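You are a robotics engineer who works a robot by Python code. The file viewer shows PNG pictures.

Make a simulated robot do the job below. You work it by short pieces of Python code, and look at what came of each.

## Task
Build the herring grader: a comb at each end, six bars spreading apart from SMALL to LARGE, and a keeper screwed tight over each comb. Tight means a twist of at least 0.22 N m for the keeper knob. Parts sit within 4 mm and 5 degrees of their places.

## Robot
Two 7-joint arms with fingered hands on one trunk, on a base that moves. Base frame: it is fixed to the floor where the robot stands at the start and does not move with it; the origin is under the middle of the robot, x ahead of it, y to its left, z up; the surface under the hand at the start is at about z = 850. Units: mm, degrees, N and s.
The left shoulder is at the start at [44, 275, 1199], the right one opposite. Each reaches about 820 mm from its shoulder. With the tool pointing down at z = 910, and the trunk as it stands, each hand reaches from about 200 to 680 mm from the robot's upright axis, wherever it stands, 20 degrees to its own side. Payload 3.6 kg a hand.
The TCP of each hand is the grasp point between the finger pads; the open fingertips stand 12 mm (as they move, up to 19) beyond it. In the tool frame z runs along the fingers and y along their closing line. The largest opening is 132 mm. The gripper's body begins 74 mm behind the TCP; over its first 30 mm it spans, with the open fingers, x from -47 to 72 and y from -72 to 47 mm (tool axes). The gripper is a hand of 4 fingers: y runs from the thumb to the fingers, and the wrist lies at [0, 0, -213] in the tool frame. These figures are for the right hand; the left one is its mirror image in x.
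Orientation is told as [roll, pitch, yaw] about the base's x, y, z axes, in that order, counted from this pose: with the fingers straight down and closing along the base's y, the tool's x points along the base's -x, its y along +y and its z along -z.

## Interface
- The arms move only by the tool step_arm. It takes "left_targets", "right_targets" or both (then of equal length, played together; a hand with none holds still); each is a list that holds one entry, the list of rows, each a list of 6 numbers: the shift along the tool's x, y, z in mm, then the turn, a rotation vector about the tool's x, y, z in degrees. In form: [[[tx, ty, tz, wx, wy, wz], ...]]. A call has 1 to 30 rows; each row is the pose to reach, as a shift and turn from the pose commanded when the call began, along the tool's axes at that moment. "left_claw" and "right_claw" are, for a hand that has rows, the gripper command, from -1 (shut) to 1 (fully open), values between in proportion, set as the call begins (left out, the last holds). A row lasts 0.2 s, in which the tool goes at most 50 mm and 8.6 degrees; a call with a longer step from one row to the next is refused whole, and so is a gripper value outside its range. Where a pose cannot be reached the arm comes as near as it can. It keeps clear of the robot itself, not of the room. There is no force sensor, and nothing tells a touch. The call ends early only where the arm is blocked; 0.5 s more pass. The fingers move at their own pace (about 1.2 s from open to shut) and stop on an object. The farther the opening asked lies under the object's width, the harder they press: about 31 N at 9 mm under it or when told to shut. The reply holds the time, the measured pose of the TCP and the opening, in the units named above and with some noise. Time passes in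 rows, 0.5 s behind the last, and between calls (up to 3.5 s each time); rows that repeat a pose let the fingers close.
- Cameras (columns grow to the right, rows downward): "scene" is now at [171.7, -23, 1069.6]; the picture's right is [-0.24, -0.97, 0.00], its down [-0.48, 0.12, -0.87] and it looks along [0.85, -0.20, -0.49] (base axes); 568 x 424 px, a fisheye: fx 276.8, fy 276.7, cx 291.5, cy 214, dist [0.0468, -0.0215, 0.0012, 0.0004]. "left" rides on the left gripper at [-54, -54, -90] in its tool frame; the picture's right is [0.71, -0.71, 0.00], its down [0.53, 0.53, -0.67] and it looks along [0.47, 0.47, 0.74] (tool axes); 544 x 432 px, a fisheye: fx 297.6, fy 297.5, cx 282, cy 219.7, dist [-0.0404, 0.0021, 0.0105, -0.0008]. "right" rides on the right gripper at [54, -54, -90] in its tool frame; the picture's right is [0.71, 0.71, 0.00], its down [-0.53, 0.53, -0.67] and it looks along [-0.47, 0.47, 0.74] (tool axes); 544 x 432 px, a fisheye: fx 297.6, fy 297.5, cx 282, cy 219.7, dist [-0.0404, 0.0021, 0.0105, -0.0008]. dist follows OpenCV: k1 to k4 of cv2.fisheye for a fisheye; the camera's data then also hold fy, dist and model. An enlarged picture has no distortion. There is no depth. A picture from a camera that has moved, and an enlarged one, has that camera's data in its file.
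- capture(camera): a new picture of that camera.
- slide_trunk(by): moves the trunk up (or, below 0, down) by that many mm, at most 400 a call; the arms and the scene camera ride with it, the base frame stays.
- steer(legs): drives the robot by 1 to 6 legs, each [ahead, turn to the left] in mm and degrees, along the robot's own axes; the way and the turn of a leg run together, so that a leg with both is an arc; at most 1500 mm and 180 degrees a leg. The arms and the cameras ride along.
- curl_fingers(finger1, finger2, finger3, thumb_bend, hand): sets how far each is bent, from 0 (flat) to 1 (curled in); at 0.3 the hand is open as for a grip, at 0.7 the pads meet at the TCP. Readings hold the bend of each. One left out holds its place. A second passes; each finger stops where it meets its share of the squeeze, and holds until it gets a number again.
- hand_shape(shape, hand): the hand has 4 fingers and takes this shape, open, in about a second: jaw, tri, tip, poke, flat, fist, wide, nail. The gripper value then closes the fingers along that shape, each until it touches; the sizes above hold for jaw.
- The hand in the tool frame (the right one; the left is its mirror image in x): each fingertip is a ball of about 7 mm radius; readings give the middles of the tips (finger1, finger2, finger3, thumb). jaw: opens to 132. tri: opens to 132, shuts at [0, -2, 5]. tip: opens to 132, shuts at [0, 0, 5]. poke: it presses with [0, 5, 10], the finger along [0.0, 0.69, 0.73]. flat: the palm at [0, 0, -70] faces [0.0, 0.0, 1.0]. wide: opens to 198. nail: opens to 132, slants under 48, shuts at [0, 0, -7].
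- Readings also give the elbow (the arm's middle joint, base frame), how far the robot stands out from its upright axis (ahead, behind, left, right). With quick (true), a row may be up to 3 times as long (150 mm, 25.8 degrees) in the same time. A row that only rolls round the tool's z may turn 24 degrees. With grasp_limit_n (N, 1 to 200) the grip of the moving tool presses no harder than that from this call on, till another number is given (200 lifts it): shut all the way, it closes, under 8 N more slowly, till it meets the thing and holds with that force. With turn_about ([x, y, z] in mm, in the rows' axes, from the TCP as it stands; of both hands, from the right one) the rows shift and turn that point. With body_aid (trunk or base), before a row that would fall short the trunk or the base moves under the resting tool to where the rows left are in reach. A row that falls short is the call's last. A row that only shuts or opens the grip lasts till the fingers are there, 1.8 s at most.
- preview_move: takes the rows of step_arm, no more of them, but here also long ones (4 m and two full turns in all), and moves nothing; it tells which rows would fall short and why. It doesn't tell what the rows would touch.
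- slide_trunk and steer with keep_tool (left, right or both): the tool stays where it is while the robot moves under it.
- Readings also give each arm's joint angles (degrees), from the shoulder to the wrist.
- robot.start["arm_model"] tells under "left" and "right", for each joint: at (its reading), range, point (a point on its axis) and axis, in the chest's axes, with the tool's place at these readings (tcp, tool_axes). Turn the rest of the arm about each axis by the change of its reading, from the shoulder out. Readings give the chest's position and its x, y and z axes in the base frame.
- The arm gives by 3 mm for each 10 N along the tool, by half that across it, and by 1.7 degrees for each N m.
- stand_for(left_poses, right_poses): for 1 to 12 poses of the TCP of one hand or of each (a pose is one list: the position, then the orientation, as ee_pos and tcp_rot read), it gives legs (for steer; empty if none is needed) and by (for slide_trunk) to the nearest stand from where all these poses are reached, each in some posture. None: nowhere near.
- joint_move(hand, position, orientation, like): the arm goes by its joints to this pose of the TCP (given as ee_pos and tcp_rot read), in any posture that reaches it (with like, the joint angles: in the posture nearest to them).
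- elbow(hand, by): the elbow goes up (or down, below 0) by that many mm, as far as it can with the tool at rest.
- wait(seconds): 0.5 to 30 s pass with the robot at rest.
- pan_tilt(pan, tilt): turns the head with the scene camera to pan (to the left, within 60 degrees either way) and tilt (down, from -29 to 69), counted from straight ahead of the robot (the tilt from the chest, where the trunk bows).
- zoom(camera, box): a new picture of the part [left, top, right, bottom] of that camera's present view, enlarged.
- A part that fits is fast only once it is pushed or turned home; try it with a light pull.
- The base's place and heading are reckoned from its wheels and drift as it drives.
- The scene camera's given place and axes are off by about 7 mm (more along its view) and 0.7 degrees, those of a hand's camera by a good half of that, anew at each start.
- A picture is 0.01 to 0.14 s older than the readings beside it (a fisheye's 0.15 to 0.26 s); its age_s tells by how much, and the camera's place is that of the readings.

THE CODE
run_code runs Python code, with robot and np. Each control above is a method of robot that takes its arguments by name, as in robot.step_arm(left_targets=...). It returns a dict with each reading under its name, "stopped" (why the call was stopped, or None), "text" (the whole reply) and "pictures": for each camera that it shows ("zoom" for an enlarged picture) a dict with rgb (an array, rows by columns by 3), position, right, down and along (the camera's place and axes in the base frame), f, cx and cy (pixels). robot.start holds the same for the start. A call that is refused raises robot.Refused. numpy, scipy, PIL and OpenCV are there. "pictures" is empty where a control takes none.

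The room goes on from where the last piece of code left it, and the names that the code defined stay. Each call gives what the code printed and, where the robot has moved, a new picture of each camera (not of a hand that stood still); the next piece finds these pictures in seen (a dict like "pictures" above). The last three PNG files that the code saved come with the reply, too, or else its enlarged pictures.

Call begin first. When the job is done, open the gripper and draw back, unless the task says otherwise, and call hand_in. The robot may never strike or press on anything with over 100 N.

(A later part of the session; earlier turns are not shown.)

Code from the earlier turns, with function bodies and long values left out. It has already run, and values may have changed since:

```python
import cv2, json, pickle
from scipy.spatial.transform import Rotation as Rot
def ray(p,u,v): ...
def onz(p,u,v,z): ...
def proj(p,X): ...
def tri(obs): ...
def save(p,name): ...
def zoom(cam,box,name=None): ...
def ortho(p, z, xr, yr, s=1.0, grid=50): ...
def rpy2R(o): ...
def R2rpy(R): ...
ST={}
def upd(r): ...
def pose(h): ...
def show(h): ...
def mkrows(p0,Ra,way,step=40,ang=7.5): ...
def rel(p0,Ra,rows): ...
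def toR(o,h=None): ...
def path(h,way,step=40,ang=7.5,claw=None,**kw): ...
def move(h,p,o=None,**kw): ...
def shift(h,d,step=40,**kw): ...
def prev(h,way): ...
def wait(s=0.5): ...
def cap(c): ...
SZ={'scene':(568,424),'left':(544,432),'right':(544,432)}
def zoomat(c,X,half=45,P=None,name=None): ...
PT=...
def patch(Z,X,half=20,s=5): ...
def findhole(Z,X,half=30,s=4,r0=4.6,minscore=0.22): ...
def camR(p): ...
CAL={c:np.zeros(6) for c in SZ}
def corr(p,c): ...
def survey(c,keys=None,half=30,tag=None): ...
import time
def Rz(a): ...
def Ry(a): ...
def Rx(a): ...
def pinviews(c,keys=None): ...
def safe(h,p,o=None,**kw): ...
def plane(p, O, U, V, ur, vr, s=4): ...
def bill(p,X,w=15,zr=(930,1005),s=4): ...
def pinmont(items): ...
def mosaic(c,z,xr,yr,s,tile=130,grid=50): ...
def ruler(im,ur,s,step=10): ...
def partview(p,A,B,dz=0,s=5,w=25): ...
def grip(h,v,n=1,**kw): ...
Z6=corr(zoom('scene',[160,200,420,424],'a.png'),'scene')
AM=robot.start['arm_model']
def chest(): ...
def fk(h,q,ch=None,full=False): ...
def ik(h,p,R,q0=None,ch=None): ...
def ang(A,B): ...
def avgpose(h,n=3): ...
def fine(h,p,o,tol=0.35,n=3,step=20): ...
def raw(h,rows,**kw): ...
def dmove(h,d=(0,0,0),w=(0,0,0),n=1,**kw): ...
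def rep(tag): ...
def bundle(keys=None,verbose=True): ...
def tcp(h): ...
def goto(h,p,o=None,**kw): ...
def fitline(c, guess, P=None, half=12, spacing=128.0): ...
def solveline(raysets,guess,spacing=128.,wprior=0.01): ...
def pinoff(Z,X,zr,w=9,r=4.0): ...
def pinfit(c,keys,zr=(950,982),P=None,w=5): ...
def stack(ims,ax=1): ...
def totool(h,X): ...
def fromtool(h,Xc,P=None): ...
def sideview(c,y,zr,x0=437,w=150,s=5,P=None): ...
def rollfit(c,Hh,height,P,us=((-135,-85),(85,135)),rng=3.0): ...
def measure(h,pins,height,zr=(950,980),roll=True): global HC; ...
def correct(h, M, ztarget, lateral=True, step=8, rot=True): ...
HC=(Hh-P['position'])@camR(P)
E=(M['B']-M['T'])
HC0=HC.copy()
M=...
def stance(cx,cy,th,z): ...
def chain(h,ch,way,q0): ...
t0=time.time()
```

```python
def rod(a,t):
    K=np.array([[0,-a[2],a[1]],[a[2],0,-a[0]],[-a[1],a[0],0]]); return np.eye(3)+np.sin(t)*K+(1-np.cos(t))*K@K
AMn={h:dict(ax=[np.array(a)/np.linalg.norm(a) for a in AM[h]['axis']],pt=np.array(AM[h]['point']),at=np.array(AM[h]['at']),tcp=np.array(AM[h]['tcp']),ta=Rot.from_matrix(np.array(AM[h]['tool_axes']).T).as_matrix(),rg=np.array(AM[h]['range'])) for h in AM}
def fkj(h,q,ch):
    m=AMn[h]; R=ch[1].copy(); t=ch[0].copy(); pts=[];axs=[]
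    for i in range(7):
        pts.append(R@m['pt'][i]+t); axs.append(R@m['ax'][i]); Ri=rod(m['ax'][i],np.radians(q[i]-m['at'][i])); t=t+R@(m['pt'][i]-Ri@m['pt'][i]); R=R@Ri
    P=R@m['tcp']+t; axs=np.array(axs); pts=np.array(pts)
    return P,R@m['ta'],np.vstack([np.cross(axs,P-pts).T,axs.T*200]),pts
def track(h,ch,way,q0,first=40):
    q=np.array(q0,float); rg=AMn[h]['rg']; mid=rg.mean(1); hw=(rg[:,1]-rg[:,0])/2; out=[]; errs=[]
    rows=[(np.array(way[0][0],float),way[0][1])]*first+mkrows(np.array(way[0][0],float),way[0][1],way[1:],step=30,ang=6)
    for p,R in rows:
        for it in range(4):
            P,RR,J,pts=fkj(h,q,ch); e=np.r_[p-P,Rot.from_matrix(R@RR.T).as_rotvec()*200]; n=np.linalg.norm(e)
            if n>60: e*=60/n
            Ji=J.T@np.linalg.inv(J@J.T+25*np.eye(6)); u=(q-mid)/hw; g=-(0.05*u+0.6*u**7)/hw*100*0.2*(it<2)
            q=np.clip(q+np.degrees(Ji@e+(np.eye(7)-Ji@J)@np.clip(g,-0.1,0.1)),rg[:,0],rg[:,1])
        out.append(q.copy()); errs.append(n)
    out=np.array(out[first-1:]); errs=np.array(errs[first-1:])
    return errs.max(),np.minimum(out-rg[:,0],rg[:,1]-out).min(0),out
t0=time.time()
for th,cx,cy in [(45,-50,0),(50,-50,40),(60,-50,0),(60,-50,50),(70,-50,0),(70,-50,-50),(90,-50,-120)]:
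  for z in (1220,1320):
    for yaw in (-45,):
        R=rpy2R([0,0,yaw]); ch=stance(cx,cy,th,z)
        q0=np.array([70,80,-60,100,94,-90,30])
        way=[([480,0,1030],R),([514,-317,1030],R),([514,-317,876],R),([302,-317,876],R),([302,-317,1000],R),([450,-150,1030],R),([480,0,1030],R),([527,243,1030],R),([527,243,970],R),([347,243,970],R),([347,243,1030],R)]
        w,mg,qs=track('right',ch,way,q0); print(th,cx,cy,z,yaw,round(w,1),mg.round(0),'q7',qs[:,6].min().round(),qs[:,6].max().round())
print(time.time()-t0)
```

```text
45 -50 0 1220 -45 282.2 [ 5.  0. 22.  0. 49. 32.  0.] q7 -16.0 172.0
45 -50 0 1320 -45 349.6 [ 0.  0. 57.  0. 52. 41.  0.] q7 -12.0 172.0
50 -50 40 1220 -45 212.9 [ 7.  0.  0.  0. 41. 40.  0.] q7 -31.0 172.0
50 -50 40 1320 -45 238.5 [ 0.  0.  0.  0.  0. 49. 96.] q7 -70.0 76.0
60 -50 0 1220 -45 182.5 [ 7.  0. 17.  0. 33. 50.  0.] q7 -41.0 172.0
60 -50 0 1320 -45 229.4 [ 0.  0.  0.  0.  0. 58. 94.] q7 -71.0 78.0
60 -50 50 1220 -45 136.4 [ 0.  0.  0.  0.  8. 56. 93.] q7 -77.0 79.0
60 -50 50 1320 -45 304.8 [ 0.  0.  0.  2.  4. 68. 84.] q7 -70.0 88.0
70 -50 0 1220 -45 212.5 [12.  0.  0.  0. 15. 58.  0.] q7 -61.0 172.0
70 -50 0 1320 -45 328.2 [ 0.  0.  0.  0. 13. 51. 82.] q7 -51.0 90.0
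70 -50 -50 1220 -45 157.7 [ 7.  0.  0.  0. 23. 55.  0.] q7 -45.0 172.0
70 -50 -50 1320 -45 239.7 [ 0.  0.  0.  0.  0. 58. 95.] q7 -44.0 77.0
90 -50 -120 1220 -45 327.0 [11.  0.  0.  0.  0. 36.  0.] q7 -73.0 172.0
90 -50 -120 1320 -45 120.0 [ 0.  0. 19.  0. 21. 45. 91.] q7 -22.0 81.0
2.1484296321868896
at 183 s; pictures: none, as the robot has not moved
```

```python
def solveq(h,ch,p,R,q0,iters=60,elb=None):
    q=np.array(q0,float); rg=AMn[h]['rg']
    for it in range(iters):
        P,RR,J,pts=fkj(h,q,ch); e=np.r_[p-P,Rot.from_matrix(R@RR.T).as_rotvec()*200]; n=np.linalg.norm(e)
        if n<0.3: break
        if n>100: e*=100/n
        Ji=J.T@np.linalg.inv(J@J.T+25*np.eye(6)); q=np.clip(q+np.degrees(Ji@e),rg[:,0],rg[:,1])
    return q,n,pts[3]
rng=np.random.default_rng(0)
def sols(h,ch,p,R,N=40):
    rg=AMn[h]['rg']; out=[]
    for i in range(N):
        q,n,el=solveq(h,ch,np.array(p,float),R,rng.uniform(rg[:,0],rg[:,1]))
        if n<0.5: out.append((np.minimum(q-rg[:,0],rg[:,1]-q).min(),q,el))
    return sorted(out,key=lambda a:-a[0])
R=rpy2R([0,0,-45])
for st in [(-50,0,55,1250)]:
    ch=stance(*st); print(st,'shoulder',fkj('right',AMn['right']['at'],ch)[3][1])
    for p in ([514,-317,876],[302,-317,876],[480,0,1030],[527,243,970],[347,243,970]):
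        print(p)
        for m,q,el in sols('right',ch,p,R,60)[:6]: print('   ',round(m),q.round(0),el.round(0))
```

```text
(-50, 0, 55, 1250) shoulder [ 200.99 -124.13 1269.65]
[514, -317, 876]
    30 [  2. 117. -84. 109. -38.  11. 141.] [ 435. -308. 1367.]
    30 [  26.  117. -106.  108.  128.  -13.  -29.] [ 428. -318. 1365.]
    24 [ 17. 117. -97. 109. -47.  12. 148.] [ 431. -314. 1366.]
    18 [ 47.  27. 124. 108. 126.  97.  56.] [ 435.  -39. 1069.]
    17 [-49.  46.  40. 107.  63. -85. -16.] [ 251. -432. 1127.]
    17 [ 46.  26. 124. 108. 127.  98.  57.] [ 431.  -41. 1064.]
[302, -317, 876]
    11 [139. 109. 111. 133. -39. -32. 128.] [ 437. -315. 1345.]
    11 [134. 109. 116. 133. 140.  32. -52.] [ 438. -314. 1345.]
    11 [127. 108. 123. 133. 140.  32. -51.] [ 439. -313. 1344.]
    4 [ -54.   -6.   53.  140.   42. -101.  -40.] [  15. -323. 1054.]
    4 [ -53.   -7.   54.  140. -138.  102.  139.] [  15. -318. 1050.]
    4 [ -51.   -8.   56.  140. -139.  104.  137.] [  17. -307. 1041.]
[480, 0, 1030]
    17 [   5.   84.   -2.  127.  -94.   95. -131.] [ 471. -288. 1220.]
    15 [ 28. 104. -37. 129.  95. -73.  49.] [ 469. -278. 1323.]
    15 [  31.  104.  -40.  129.  -85.   73. -131.] [ 469. -277. 1326.]
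    15 [  33.  104.  -43.  129.  -85.   72. -131.] [ 469. -277. 1328.]
    14 [ 111.  105. -128.  130.  -87.   65. -132.] [ 466. -263. 1364.]
    14 [ 111.  105. -127.  130.  -87.   65. -132.] [ 466. -263. 1364.]
[527, 243, 970]
    48 [ 84.  58. -98.  80. 102. -67.  45.] [ 497.  -24. 1291.]
    42 [  88.   58. -105.   80.  106.  -63.   44.] [ 493.  -17. 1306.]
    39 [  90.   57. -108.   80.  108.  -62.   43.] [ 491.  -14. 1311.]
    34 [ 69.  57. -71.  80.  87. -81.  46.] [ 502.  -41. 1232.]
    30 [  95.   56. -117.   79.  -66.   57. -139.] [ 484.   -3. 1330.]
    28 [  96.   55. -119.   79.  -64.   56. -139.] [ 482.   -1. 1333.]
[347, 243, 970]
    37 [  96.   50. -108.  107.  -84.   58.  -99.] [ 469.   27. 1332.]
    37 [  95.   51. -106.  107.  -85.   60.  -99.] [ 471.   24. 1326.]
    37 [  90.   51. -100.  107.  -88.   64.  -98.] [ 478.   17. 1307.]
    37 [ 76.  52. -81. 107.  84. -77.  81.] [ 489.   -1. 1248.]
    33 [  71.   51.  -75.  107.  -99.   82. -100.] [ 489.   -6. 1227.]
    27 [  65.   49.  -67.  107. -102.   88. -101.] [ 486.  -11. 1198.]
at 183 s; pictures: none, as the robot has not moved
```

```python
def emul(h,st,way):
    cx,cy,th,dz=st; Rm=Rz(-th)
    w=[(Rm@(np.array(p,float)-[cx,cy,dz]),Rm@toR(o)) for p,o in way]
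    t=prev(h,w); return t.split('\n')[0][:420]
Y=[0,0,-45]
barway=[([450,-150,1030],Y),([514,-317,1030],Y),([514,-317,876],Y),([302,-317,876],Y),([302,-317,1000],Y),([450,-150,1030],Y),([480,0,1030],Y),([527,243,1030],Y),([527,243,970],Y),([347,243,970],Y),([347,243,1030],Y)]
for th in (0,20,30,35,40):
    ext=253*np.cos(np.radians(th))+205*np.sin(np.radians(th)); cx=258-ext
    for sy in (-40,):
        cy=sy-40*np.sin(np.radians(th))+277*np.cos(np.radians(th)); sx=cx+40*np.cos(np.radians(th))+277*np.sin(np.radians(th))
        for dz in (0,):
            st=(cx,cy,th,dz); print(np.round(st),'shoulder x',round(sx))
            print('  bars',emul('right',st,barway))
            print('  kA',emul('right',st,[([600,-143,1000],Y),([699,-143,900],Y),([699,-143,862],Y),([600,-143,1000],Y),([437,53,1040],[0,0,45]),([437,433,1040],[0,0,45]),([437,433,985],[0,0,45])]))
```

```text
[  5. 237.   0.   0.] shoulder x 45
  bars every row is in reach
  kA right hand would fall short: row 2, 3, 4, 6, 7 (row 2: the arm is stretched; short by 85.0 mm and 0.0 degrees; no clear posture reaches the last pose from here; it does with the tool turned by [30.0, 0.0, 0.0] degrees about the base axes; with body_aid the robot looks for a place from which the rows are in reach)
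[-50. 207.  20.   0.] shoulder x 82
  bars every row is in reach
  kA right hand would fall short: row 2, 3, 4 (row 2: the arm is stretched; short by 39.0 mm and 0.0 degrees; another posture of the arm reaches the last pose; with body_aid the robot looks for a place from which the rows are in reach)
[-64. 180.  30.   0.] shoulder x 110
  bars every row is in reach
  kA right hand would fall short: row 2, 3 (row 2: the arm is stretched; short by 5.0 mm and 0.0 degrees; another posture of the arm reaches the last pose; with body_aid the robot looks for a place from which the rows are in reach)
[-67. 164.  35.   0.] shoulder x 125
  bars right hand would fall short: row 5, 6 (row 5: joint 2 at its end (1 is at the shoulder); short by 17.0 mm and 0.0 degrees; another posture of the arm reaches the last pose; with body_aid the robot looks for a place from which the rows are in reach)
  kA every row is in reach
[-68. 146.  40.   0.] shoulder x 141
  bars right hand would fall short: row 5, 6, 7 (row 5: joint 2, 5 at its end (1 is at the shoulder); short by 27.0 mm and 0.0 degrees; another posture of the arm reaches the last pose; with body_aid the robot looks for a place from which the rows are in reach)
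  kA every row is in reach
at 183 s; pictures: scene
```

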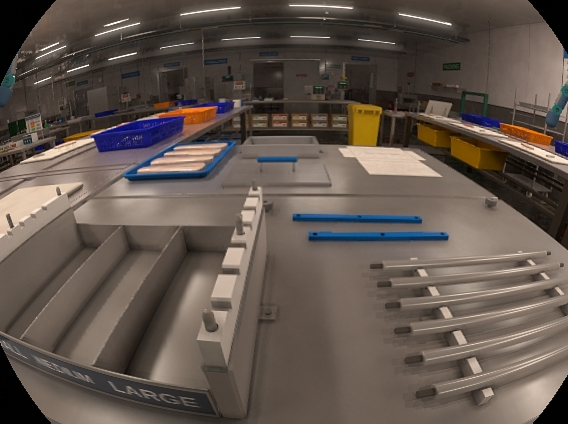

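```python
safe('left',[300,480,1150],[0,0,30]); safe('right',[330,-480,1120],[0,0,45]); safe('right',[300,-480,1120],[0,0,100]); wait(0.7); show('left'); show('right')
PL=corr(cap('left'),'left'); PR=corr(cap('right'),'right')
save(stack([ortho(PL,0,(-1200,500),(-900,1100),0.35,grid=200),ortho(PR,0,(-1200,500),(-1300,700),0.35,grid=200)]),'a.png')
```

```text
left [297.5, 480.2, 1150.5] [0.2, 0.1, 30.1] w 58.9 bend [0.52, 0.52, 0.52, 0.52] q [99.1, 115.5, -84.9, 119.9, -68.5, 95.5, -35.0] elb [26.8, 575.0, 1327.1] t 191.5
right [301.2, -479.4, 1120.4] [0.0, 0.3, 100.2] w 131.0 bend [0.3, 0.3, 0.3, 0.31] q [64.6, 116.5, -57.4, 121.3, 112.5, -86.7, -166.5] elb [28.4, -570.1, 1342.9] t 191.5
at 192 s; pictures: scene, right, left, a.png
```

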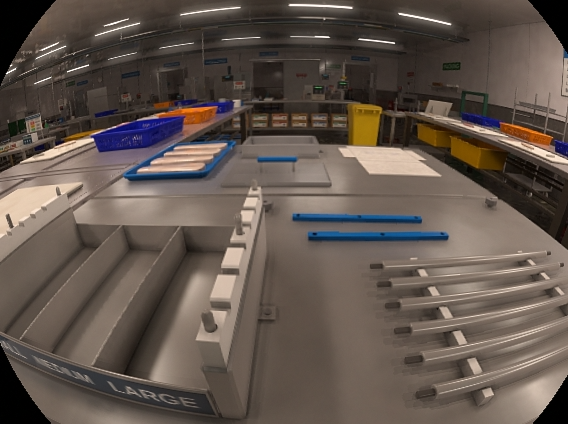

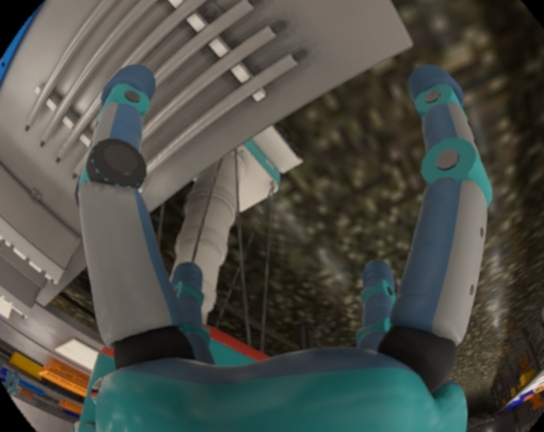

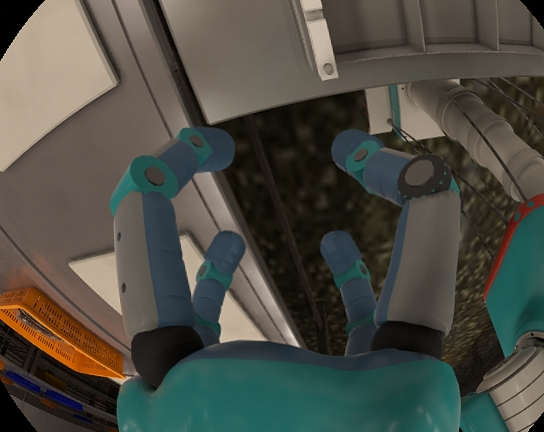

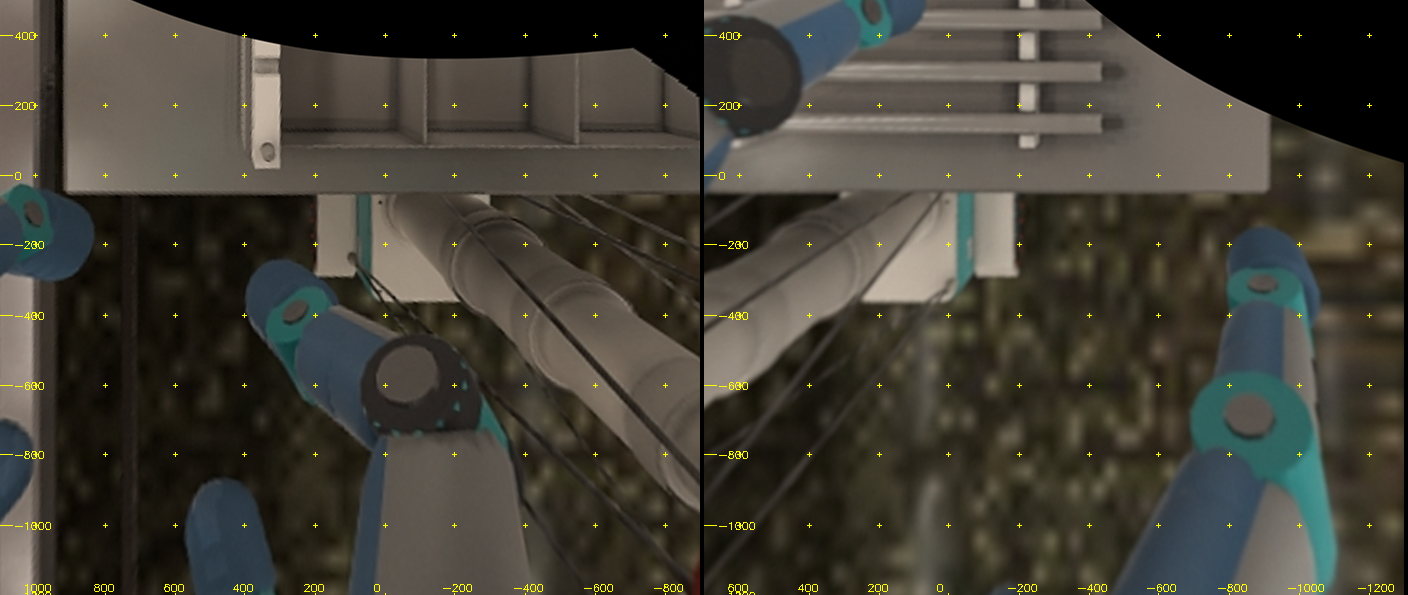

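```python
safe('left',[380,280,1170],[0,0,-45]); safe('right',[350,-400,1150],[0,0,20]); safe('right',[400,-280,1170],[0,0,-45]); show('left'); show('right')
r=upd(robot.steer(legs=[[-150,0],[0,90],[237,0],[0,-90]])); print(ST['robot x, y, heading'],r['stopped'])
robot.pan_tilt(pan=0,tilt=45); wait(0.7)
```

```text
left [382.1, 278.3, 1169.8] [0.1, 0.1, -44.7] w 58.9 bend [0.52, 0.52, 0.52, 0.52] q [108.1, 79.4, -84.0, 115.8, -63.6, 91.0, -76.8] elb [206.4, 505.7, 1365.9] t 199.2
right [400.4, -279.9, 1169.0] [0.1, -0.1, -45.0] w 131.0 bend [0.3, 0.3, 0.3, 0.31] q [90.8, 74.2, -62.1, 111.2, 110.2, -101.2, 15.0] elb [232.3, -508.6, 1319.4] t 199.2
[-159.2, 258.0, -0.1] None
at 212 s; pictures: scene, right, left
```

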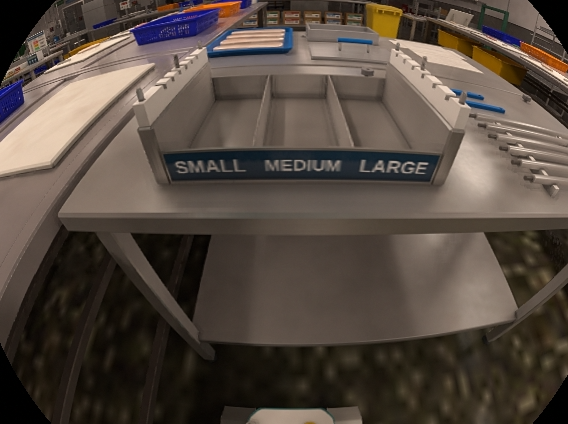

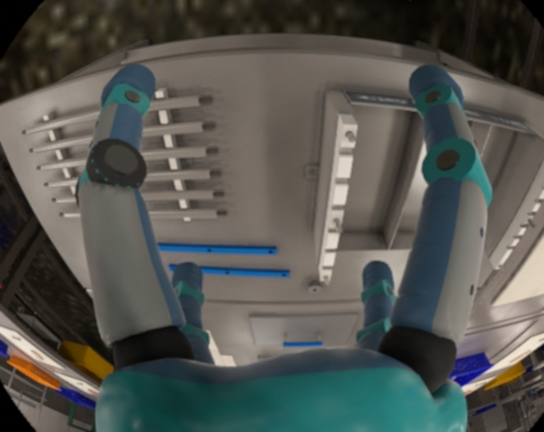

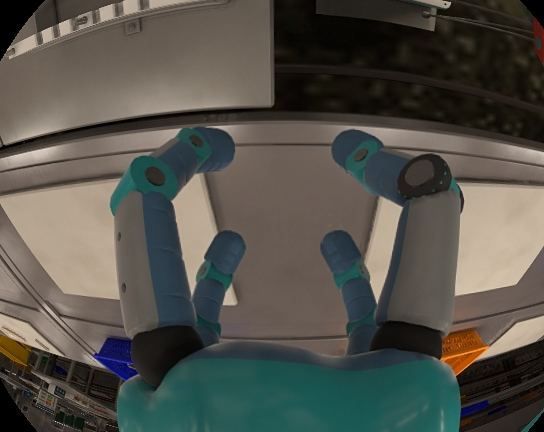

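```python
ODO=dict(t=np.zeros(3),a=0.0)
def W(p): return Rz(ODO['a'])@np.array(p,float)+ODO['t']
def corr(p,c):
    q=dict(p); R=camR(p); A=Rz(ODO['a']); q['position']=W(np.array(p['position'])+R@CAL[c][:3])
    R2=A@R@Rot.from_rotvec(CAL[c][3:],degrees=True).as_matrix(); q['right'],q['down'],q['along']=R2.T; return q
def pose(h): return W(ST[h+'_ee_pos']), Rz(ODO['a'])@rpy2R(ST[h+'_tcp_rot'])
def chest(): return W(ST['chest position']), Rz(ODO['a'])@np.array(ST['chest axes'],float).T
def base(): b=ST['robot x, y, heading']; return np.r_[W([b[0],b[1],0])[:2],b[2]+ODO['a']]
def show(h):
    p,R=pose(h); print(h,p.round(1),R2rpy(R).round(1),'w',ST[h+'_gripper_width'],'bend',ST[h+'_bend'],'q',np.round(ST[h+'_joint angles']),'elb',W(ST[h+'_elbow']).round(),'t',ST['time'])
def camtcp(h,P):
    R=camR(P); Rn=R@Rot.from_rotvec(CAL[h][3:],degrees=True).as_matrix().T
    return P['position']-Rn@CAL[h][:3]-pose(h)[1]@np.array([54 if h=='right' else -54,-54,-90.])
def tcp(h):
    p,R=pose(h); return (p+camtcp(h,corr(cap(h),h)))/2,R
def goto(h,p,o=None,**kw):
    a,R=tcp(h); ST[h+'_ee_pos']=list(Rz(-ODO['a'])@(a-ODO['t'])); return move(h,p,o,**kw)
def reloc(cams,keys,half=30,apply=True):
    A=[];B=[];ims=[]
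    for c in cams:
        P=corr(cap(c),c); Wd,H=SZ[c]
        for k in keys:
            X=np.array(PT[k],float); u,v=proj(P,X)[0]
            if not(20<u<Wd-20 and 15<v<H-15): continue
            Z=corr(zoomat(c,X,45,P),c); res,im,sc=findhole(Z,X,half); im=cv2.resize(im,(120,120),interpolation=cv2.INTER_AREA); cv2.putText(im,k,(2,10),0,0.4,(255,255,0),1); ims.append(im)
            if res: A.append(res[0][:2]); B.append(X[:2]); print(c,k,(X-res[0])[:2],end='; ')
    A=np.array(A);B=np.array(B); a0=A-A.mean(0); b0=B-B.mean(0)
    th=np.degrees(np.arctan2((a0[:,0]*b0[:,1]-a0[:,1]*b0[:,0]).sum(),(a0*b0).sum())); t=np.r_[B.mean(0),0]-Rz(th)@np.r_[A.mean(0),0]
    print('\nfit',th,t,'res',np.abs((A@Rz(th)[:2,:2].T+t[:2])-B).max())
    if apply: ODO['t']=Rz(th)@ODO['t']+t; ODO['a']+=th
    return np.hstack(ims)
KEYS=['kA1','kA2','kA3','kB1','kB2','kB3','n1','n2']
save(reloc(['right'],KEYS),'a.png'); print(ODO,base())
S7=corr(cap('scene'),'scene')
# shelf edge: intersect the two view planes
for z in (200,230,260): print(z,onz(S7,290,344,z),onz(Z6,285,151,z),onz(S7,200,341,z),onz(S7,213,358,0),onz(S7,490,340,0))
```

```text
right kA1 [2.36 2.3 ]; right kA2 [3.39 2.1 ]; right kB1 [2.32 2.03]; right kB2 [3.14 1.7 ]; right n1 [1.83 2.44]; 
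fit 0.3502121313198816 [ 2.22 -2.03  0.  ] res 0.290103550151116
{'t': array([ 2.22, -2.03,  0.  ]), 'a': np.float64(0.3502121313198816)} [-158.55  254.99    0.25]
200 [291.39 260.82 200.  ] [284.44   4.08 200.  ] [285.88 555.82 200.  ] [280.92 560.6    0.  ] [ 283.48 -628.67    0.  ]
230 [282.03 260.58 230.  ] [279.38   3.9  230.  ] [276.72 545.51 230.  ] [280.92 560.6    0.  ] [ 283.48 -628.67    0.  ]
260 [272.68 260.33 260.  ] [274.32   3.72 260.  ] [267.55 535.2  260.  ] [280.92 560.6    0.  ] [ 283.48 -628.67    0.  ]
at 212 s; pictures: a.png
```

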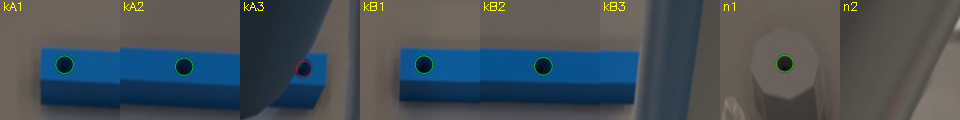

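```python
upd(robot.steer(legs=[[130,0]])); print(base())
upd(robot.steer(legs=[[round((0-base()[0])*0.93),0]])); print(base())
robot.pan_tilt(pan=-25,tilt=35)
safe('left',[330,560,1170],[0,0,-45])
safe('right',[450,-200,1080],[0,0,-45]); wait(0.7); show('right')
save(reloc(['right'],KEYS,half=20),'a.png'); print(ODO,base(),chest()[0])
```

```text
[-22.14 253.63   0.45]
[ -6.18 260.12   0.55]
right [ 449.  -199.3 1080.1] [  0.1   0.1 -44.7] w 131.0 bend [0.3, 0.3, 0.3, 0.31] q [ 73.  86. -65.  95. 100. -91. -19.] elb [ 178. -299. 1283.] t 220.2
right kA1 [-1.68 -1.12]; right kA2 [-1.85 -0.96]; right kA3 [-2.07 -1.12]; right kB1 [-1.9  -0.86]; right kB2 [-2.07 -0.69]; right kB3 [-2.49 -0.85]; 
fit -0.12710888547537538 [-1.66  0.54  0.  ] res 0.18728541563439194
{'t': array([ 0.55, -1.5 ,  0.  ]), 'a': np.float64(0.22310324584450622)} [ -7.47 260.67   0.42] [  -2.04  255.1  1214.5 ]
at 220 s; pictures: scene, right, left, a.png
```

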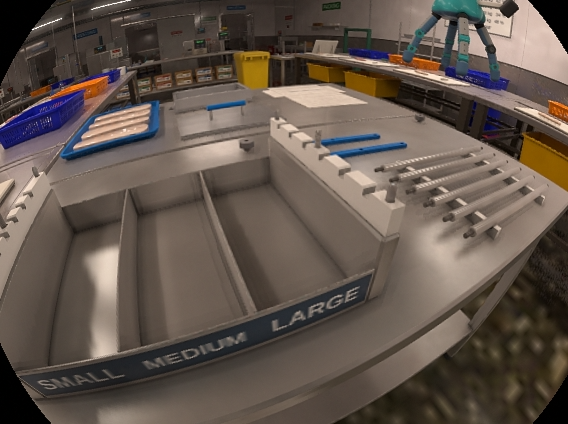

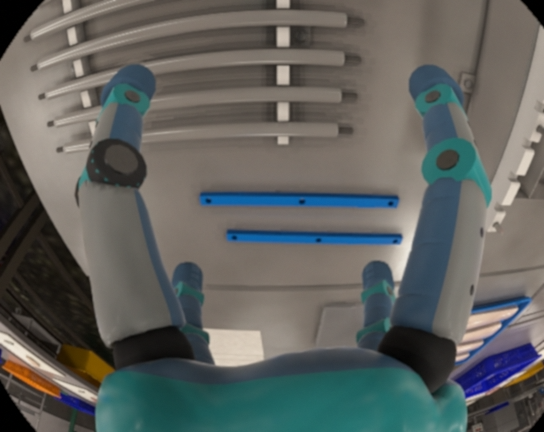

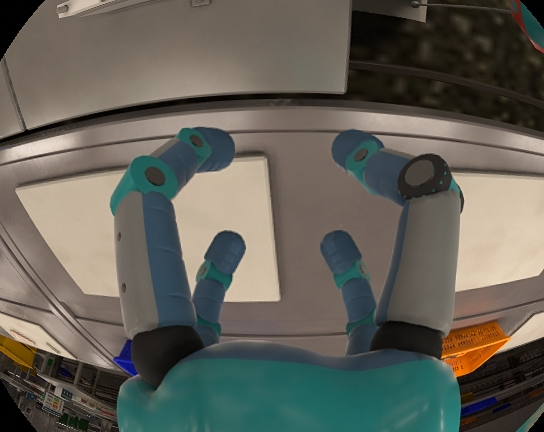

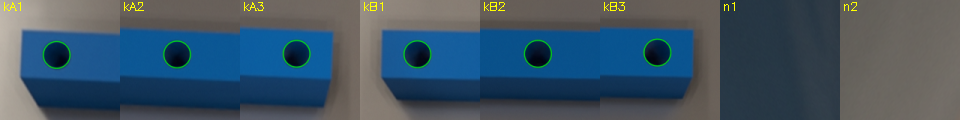

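```python
safe('right',[420,-100,1075],[0,0,-45]); robot.pan_tilt(pan=-50,tilt=5); wait(0.5)
ims=[]
for v in (-0.35,-0.6):
    grip('right',v); wait(0.6); print(ST['right_gripper_width'],ST['right_fingertips'])
    p,R=pose('right'); Z=corr(zoomat('scene',p+[0,0,20],60),'scene')
    im=plane(Z,p,R[:,1],[0,0,1],(-80,80),(-25,70),5); im=ruler(im,(-80,80),5)
    for z in range(-20,70,10): cv2.line(im,(0,(70-z)*5),(10,(70-z)*5),(255,255,0),1); cv2.putText(im,str(z),(12,(70-z)*5+4),0,0.4,(255,255,0),1)
    ims.append(im); print(Z['position'],R[:,1])
save(stack(ims),'a.png')
```

```text
43.4 [[28.6, 0.0, 4.9], [-0.3, 27.7, 4.8], [-27.8, -0.4, 4.9], [0.4, -27.9, 5.0]]
[ 141.91  168.24 1156.81] [ 0.71  0.7  -0.  ]
26.2 [[19.4, -0.6, 4.4], [-0.3, 19.9, 5.1], [-19.3, 0.0, 4.7], [0.5, -20.3, 5.1]]
[ 141.91  168.24 1156.81] [ 0.71  0.7  -0.  ]
at 228 s; pictures: scene, right, a.png
```

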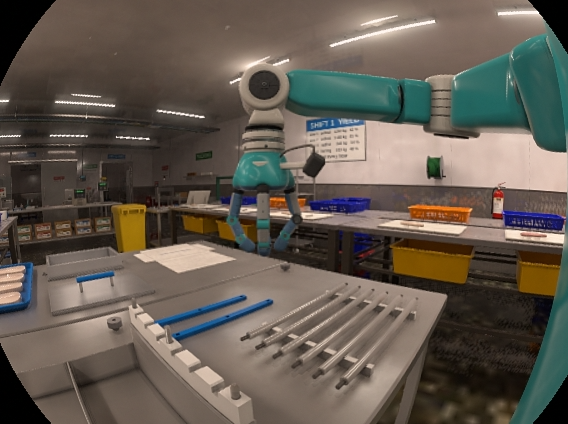

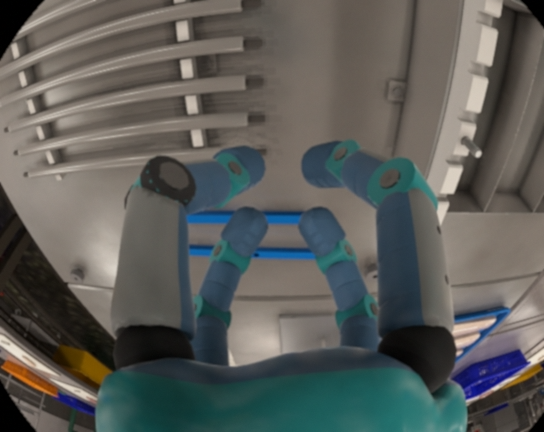

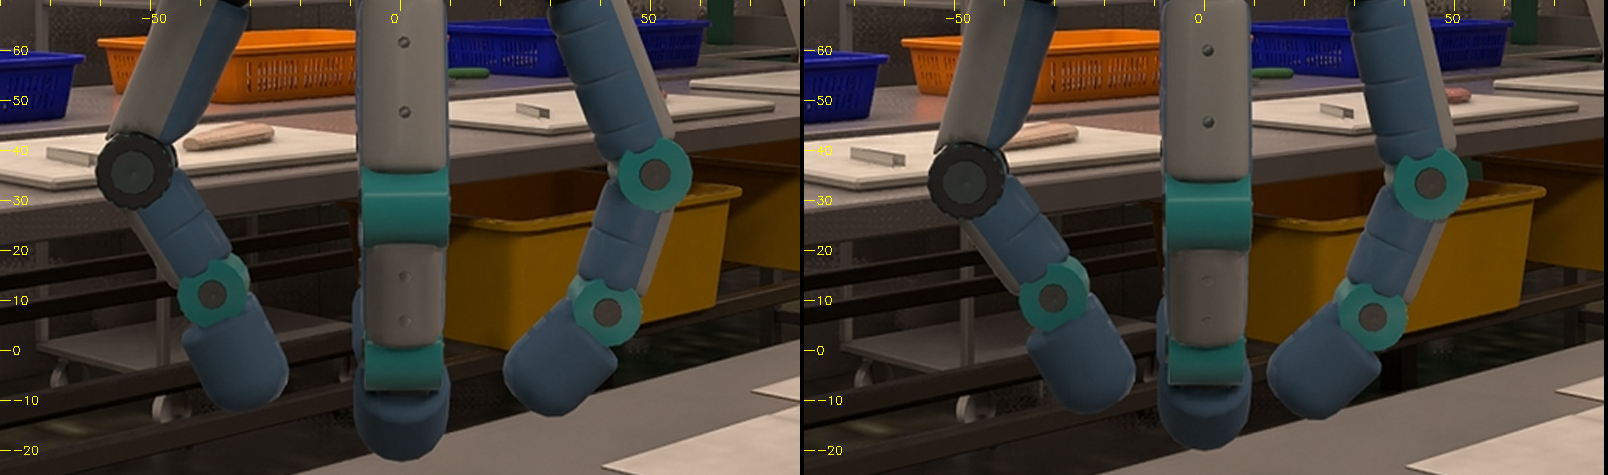

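```python
BX=[302.7+42*k for k in range(6)]; BY=-317.5; BZ=870.0
RB=Ry(-12)@rpy2R([0,0,-45])
def tipto(X,R,d=5): return np.array(X,float)-R[:,2]*d
RO=Rx(-10)@rpy2R([0,0,135])
print(prev('left',[([400,560,1130],[0,0,45]),([437,545,1090],RO)]).split('\n')[0])
path('left',[([400,560,1130],[0,0,45]),([437,545,1090],RO)],claw=1.0); show('left')
way=[([400,-250,1030],RB),(tipto([BX[0],BY,960],RB),RB)]
print(prev('right',way+[(tipto([BX[0],BY,BZ],RB),RB)]).split('\n')[0])
path('right',way,claw=-0.35); wait(0.6); show('right')
P=corr(cap('right'),'right')
def barends(c,x,z,yc=BY,s=6):
    P=corr(cap(c),c); out=[]
    for sg in(1,-1):
        X=np.array([x,yc+sg*188,z]); Z=corr(zoomat(c,X,55,P),c); im=plane(Z,X,[0,-1,0],[1,0,0],(-30,30),(-25,25),s)
        for u in(-10,8) if sg==1 else(-8,10): cv2.line(im,(int((30+u)*s),0),(int((30+u)*s),40),(0,255,0),1)
        cv2.line(im,(0,25*s),(20,25*s),(0,255,0),1); cv2.line(im,(60*s-20,25*s),(60*s,25*s),(0,255,0),1); out.append(im)
    return stack(out)
save(barends('right',BX[0],BZ),'a.png')
```

```text
left hand would fall short: row 2 (row 2: joint 7 at its end (1 is at the shoulder); short by 18.0 mm and 87.0 degrees; another posture of the arm reaches the last pose; with body_aid the robot looks for a place from which the rows are in reach)
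left [ 436.   545.5 1091.4] [  7.2   6.8 135.7] w 131.5 bend [0.3, 0.3, 0.3, 0.3] q [ 107.   76. -103.  106.  -62.   70.   87.] elb [ 215.  757. 1358.] t 233.6
every row is in reach
right [ 301.5 -317.4  966. ] [  8.6  -8.3 -45.6] w 43.1 bend [0.57, 0.57, 0.57, 0.57] q [ 46. 118. -78. 116. 102. -42. -38.] elb [  17. -318. 1342.] t 236.2
at 236 s; pictures: scene, right, left, a.png
```

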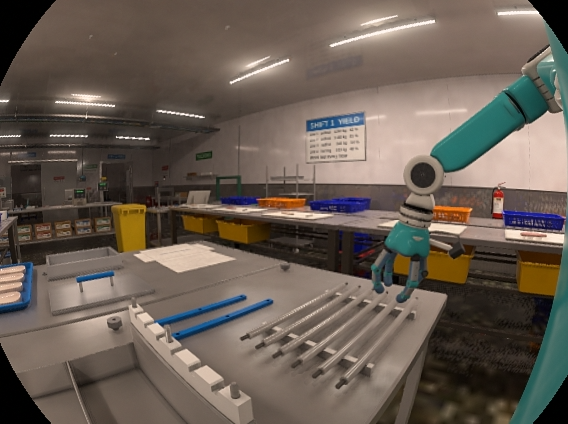

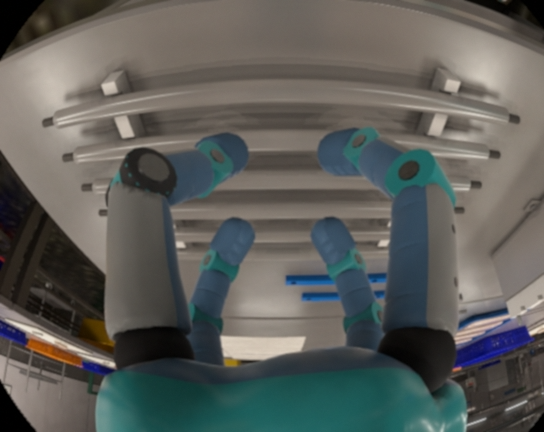

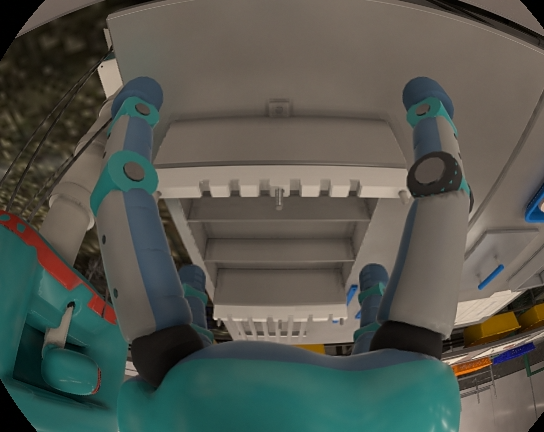

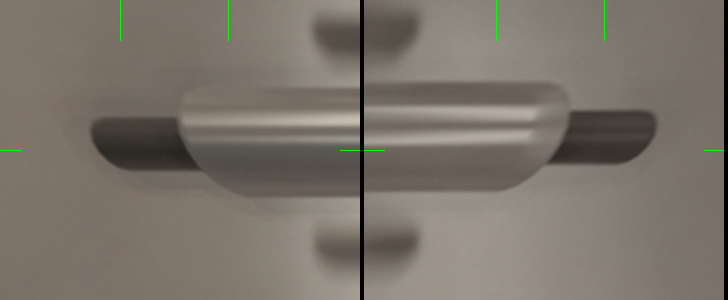

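```python
ct=camtcp('right',P); print(ct,pose('right')[0])
def go(h,way,**kw):
    p0,Ra=pose(h); rows=mkrows(p0,Ra,[(p,toR(o,h)) for p,o in way],120,25)
    t=robot.preview_move(**{h+'_targets':[rel(p0,Ra,rows[:30])]})['text']
    if 'every row is in reach' not in t: raise RuntimeError(t)
    r=path(h,way,**kw)
    if r.get('stopped'): raise RuntimeError(r['text'][:300])
tgt=tipto([303.8,-319.3,869.5],RB)
d=tgt-ct; print(d)
dmove('right',d*[1,1,0]+[0,0,-60],n=4); wait(0.3); dmove('right',[0,0,d[2]+60],n=6); wait(0.6); show('right'); print(tgt,tcp('right')[0])
Zt=zoomat('scene',[303,-318,880],45,name='a.png')
```

```text
[ 300.91 -318.7   967.93] [ 301.49 -317.43  966.  ]
[  1.85  -0.6  -93.54]
Traceback (most recent call last):
  File "code48", line 11, in <module>
    dmove('right',d*[1,1,0]+[0,0,-60],n=4); wait(0.3); dmove('right',[0,0,d[2]+60],n=6); wait(0.6); show('right'); print(tgt,tcp('right')[0])
                                            ~~~~^^^^^
  File "code8", line 45, in wait
    def wait(s=0.5): return upd(robot.wait(seconds=s))
                                ~~~~~~~~~~^^^^^^^^^^^
Refused: 0.3 is not a number from 0.5 to 30
at 238 s; pictures: scene, right
```

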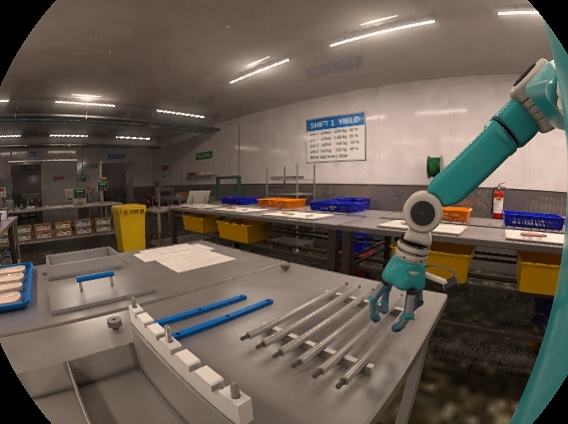

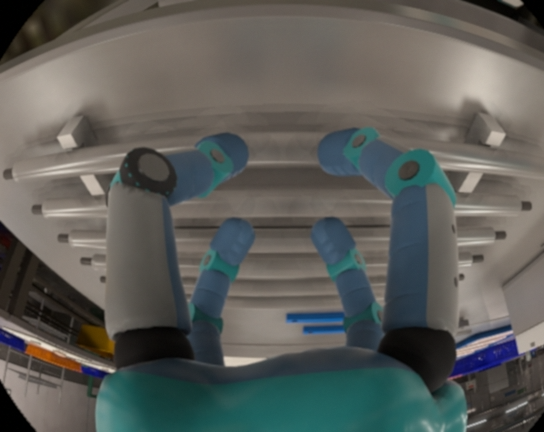

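```python
show('right'); print(tcp('right')[0],tgt)
goto('right',tgt,RB,step=6); wait(0.6); show('right'); print(tgt,tcp('right')[0])
Zt=zoomat('scene',[303,-318,880],45,name='a.png')
```

```text
right [ 301.6 -317.3  906.1] [  8.6  -8.3 -45.6] w 43.1 bend [0.57, 0.57, 0.57, 0.57] q [ 41. 111. -81. 112.  94. -35. -32.] elb [  43. -330. 1310.] t 237.5
[ 302.4  -317.91  905.96] [ 302.76 -319.3   874.39]
right [ 303.1 -319.5  874.2] [  8.6  -8.3 -45.6] w 43.1 bend [0.57, 0.57, 0.57, 0.57] q [ 39. 107. -82. 109.  90. -32. -30.] elb [  56. -331. 1288.] t 240.1
[ 302.76 -319.3   874.39] [ 303.66 -320.11  875.16]
at 240 s; pictures: scene, right, a.png
```

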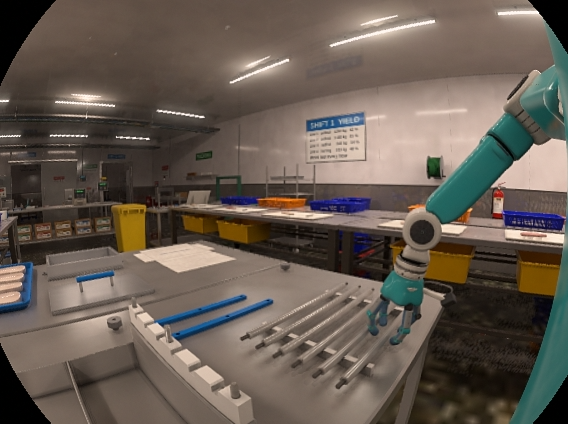

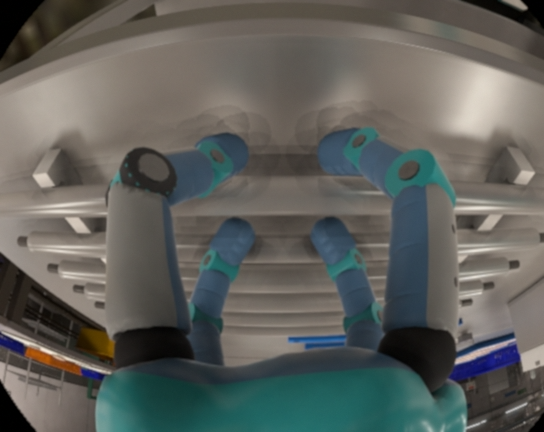

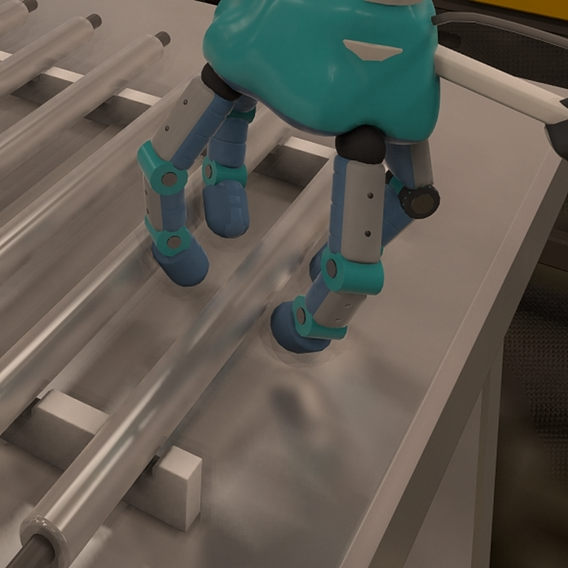

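```python
dmove('right',[0,0,-1.5])
grip('right',-1); wait(0.5); show('right'); print(ST['right_fingertips'])
dmove('right',[0,0,24],n=4); wait(0.5); show('right'); print(ST['right_fingertips'])
Zt=zoomat('scene',[303,-290,890],80,name='a.png')
```

```text
right [ 304.  -318.8  872.2] [  8.6  -8.3 -45.6] w 21.4 bend [0.73, 0.73, 0.74, 0.65] q [ 39. 106. -82. 109.  90. -32. -30.] elb [  58. -332. 1289.] t 242.3
[[5.2, -0.6, -0.3], [0.4, 4.6, -1.4], [-5.0, -0.3, -1.6], [-0.2, -6.8, -2.0]]
right [ 303.2 -319.1  896. ] [  8.6  -8.3 -45.6] w 12.6 bend [0.72, 0.71, 0.72, 0.66] q [ 40. 110. -81. 111.  93. -34. -32.] elb [  49. -331. 1303.] t 244.1
[[3.2, 0.6, 2.6], [-0.4, 5.7, 2.3], [-4.7, 0.6, 3.0], [0.3, -5.5, -1.7]]
at 244 s; pictures: scene, right, a.png
```

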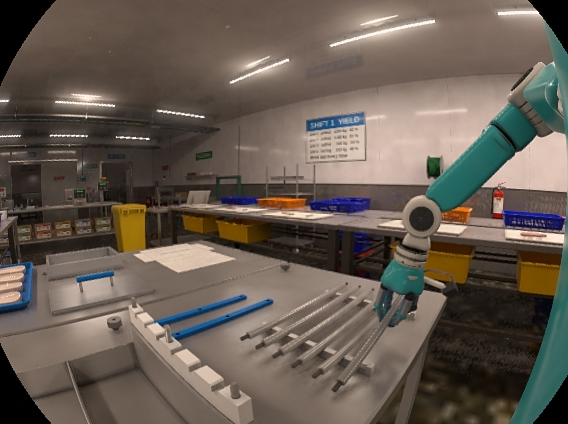

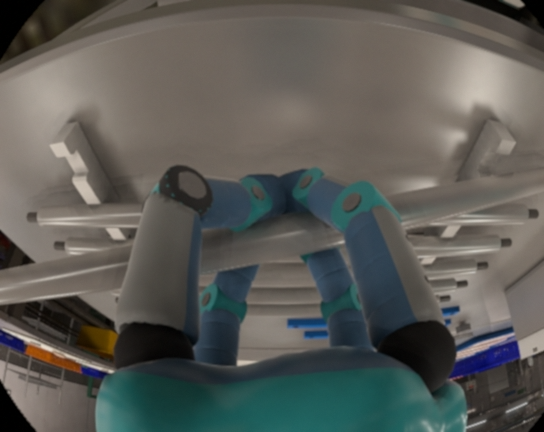

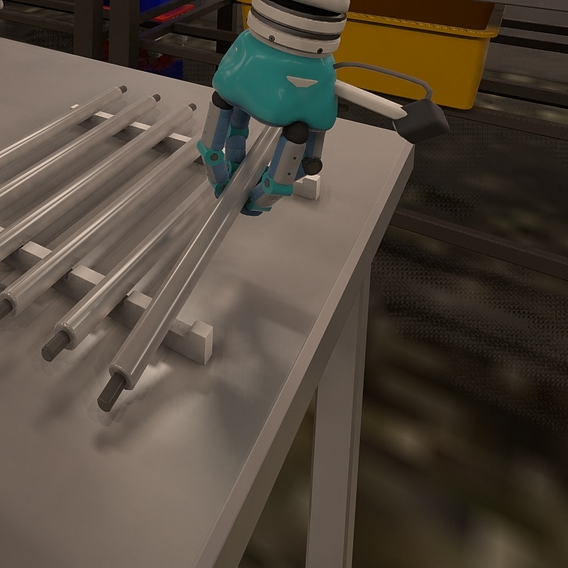

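```python
wait(1.0); show('right')
Za=corr(zoomat('scene',[303,-170,870],45,name='a.png'),'scene'); Zb=corr(zoomat('scene',[303,-450,930],50,name='b.png'),'scene'); Pr=corr(cap('right'),'right'); Zr=corr(zoom('right',[364,90,544,270],'c.png'),'right')
```

```text
right [ 303.2 -319.1  895.8] [  8.6  -8.3 -45.6] w 12.6 bend [0.72, 0.71, 0.72, 0.66] q [ 40. 110. -81. 111.  93. -34. -32.] elb [  49. -331. 1303.] t 245.1
at 245 s; pictures: scene, a.png, b.png, c.png
```

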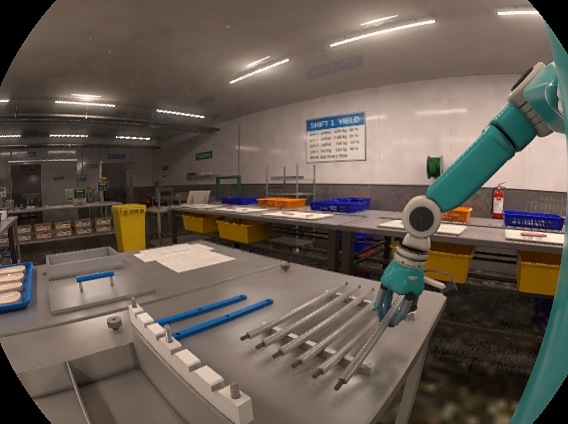

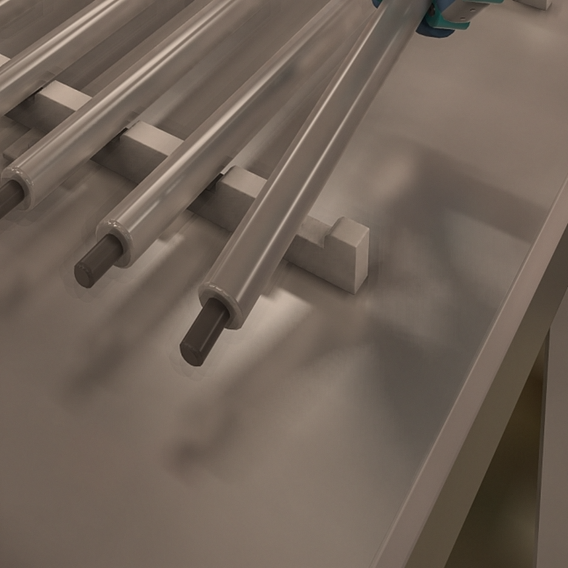

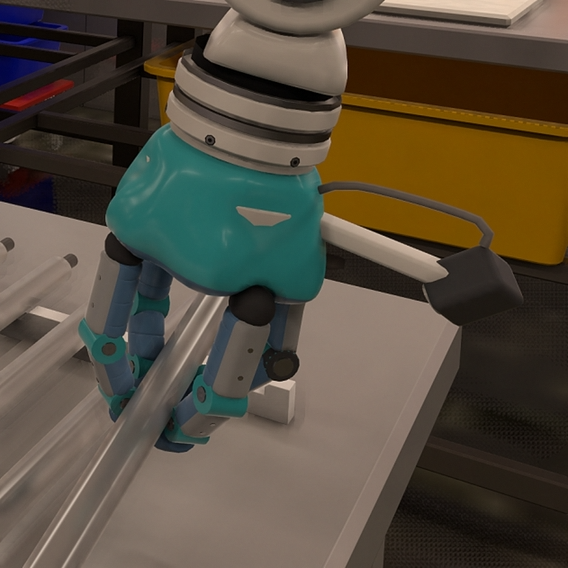

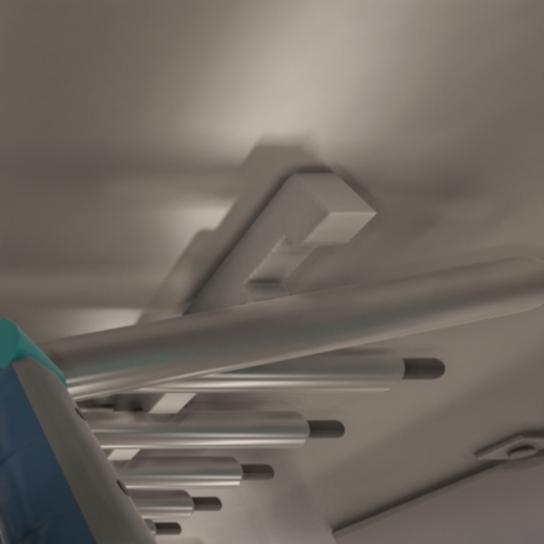

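```python
def planeof(p,a,b):
    n=np.cross(ray(p,*a),ray(p,*b)); n/=np.linalg.norm(n); return n,n@p['position']
n1,d1=planeof(Zr,(65,368),(520,282))
for uv in [(191,354),(216,303),(300,172),(385,40)]:
    d=ray(Za,*uv); t=(d1-n1@Za['position'])/(n1@d); print(uv,Za['position']+t*d)
print('bar2 end',onz(Za,86,276,870),onz(Zr,441,368,870))
```

```text
(191, 354) [ 299.71 -116.92  868.88]
(216, 303) [ 302.12 -136.54  871.57]
(300, 172) [ 301.16 -194.4   884.71]
(385, 40) [ 299.77 -267.87  901.5 ]
bar2 end [ 340.95 -120.8   870.  ] [ 344.12 -116.87  870.  ]
at 245 s; pictures: none, as the robot has not moved
```

```python
dmove('right',[1.5,0,-23],n=10); wait(0.5); show('right')
ims=[cv2.resize(zoomat('scene',[303,-290,880],70)['rgb'],(400,400))]
for v in (-0.88,-0.8,-0.73,-0.66,-0.58,-0.5):
    grip('right',v); print(v,ST['right_gripper_width'],ST['right_fingertips'])
    if v in(-0.8,-0.66,-0.5): wait(0.5); ims.append(cv2.resize(zoomat('scene',[303,-290,880],70)['rgb'],(400,400)))
save(stack(ims),'a.png')
```

```text
right [ 306.  -318.6  873.6] [  8.6  -8.3 -45.6] w 12.6 bend [0.72, 0.71, 0.72, 0.66] q [ 38. 106. -82. 109.  90. -32. -30.] elb [  56. -333. 1288.] t 248.2
-0.88 11.6 [[3.2, 0.6, 2.6], [0.1, 6.5, 4.3], [-4.7, 0.6, 3.0], [0.4, -6.7, 0.0]]
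-0.8 10.7 [[6.3, 0.5, 4.3], [0.0, 8.7, 5.0], [-6.6, -0.2, 4.1], [0.5, -7.6, 2.4]]
-0.73 12.3 [[5.9, -0.5, 3.4], [-0.2, 8.4, 3.3], [-9.0, 0.5, 4.0], [0.5, -7.6, 2.4]]
-0.66 17.0 [[7.4, 0.0, 2.9], [0.1, 11.9, 3.4], [-10.4, 0.2, 3.0], [0.0, -8.1, 0.0]]
-0.58 31.3 [[18.9, 0.0, 5.3], [-0.1, 21.2, 5.2], [-23.9, 0.0, 4.3], [-0.2, -21.0, 4.9]]
-0.5 34.0 [[23.4, -0.1, 5.3], [-0.4, 23.3, 4.9], [-23.0, -0.4, 5.0], [-0.3, -22.5, 4.8]]
at 260 s; pictures: scene, right, a.png
```

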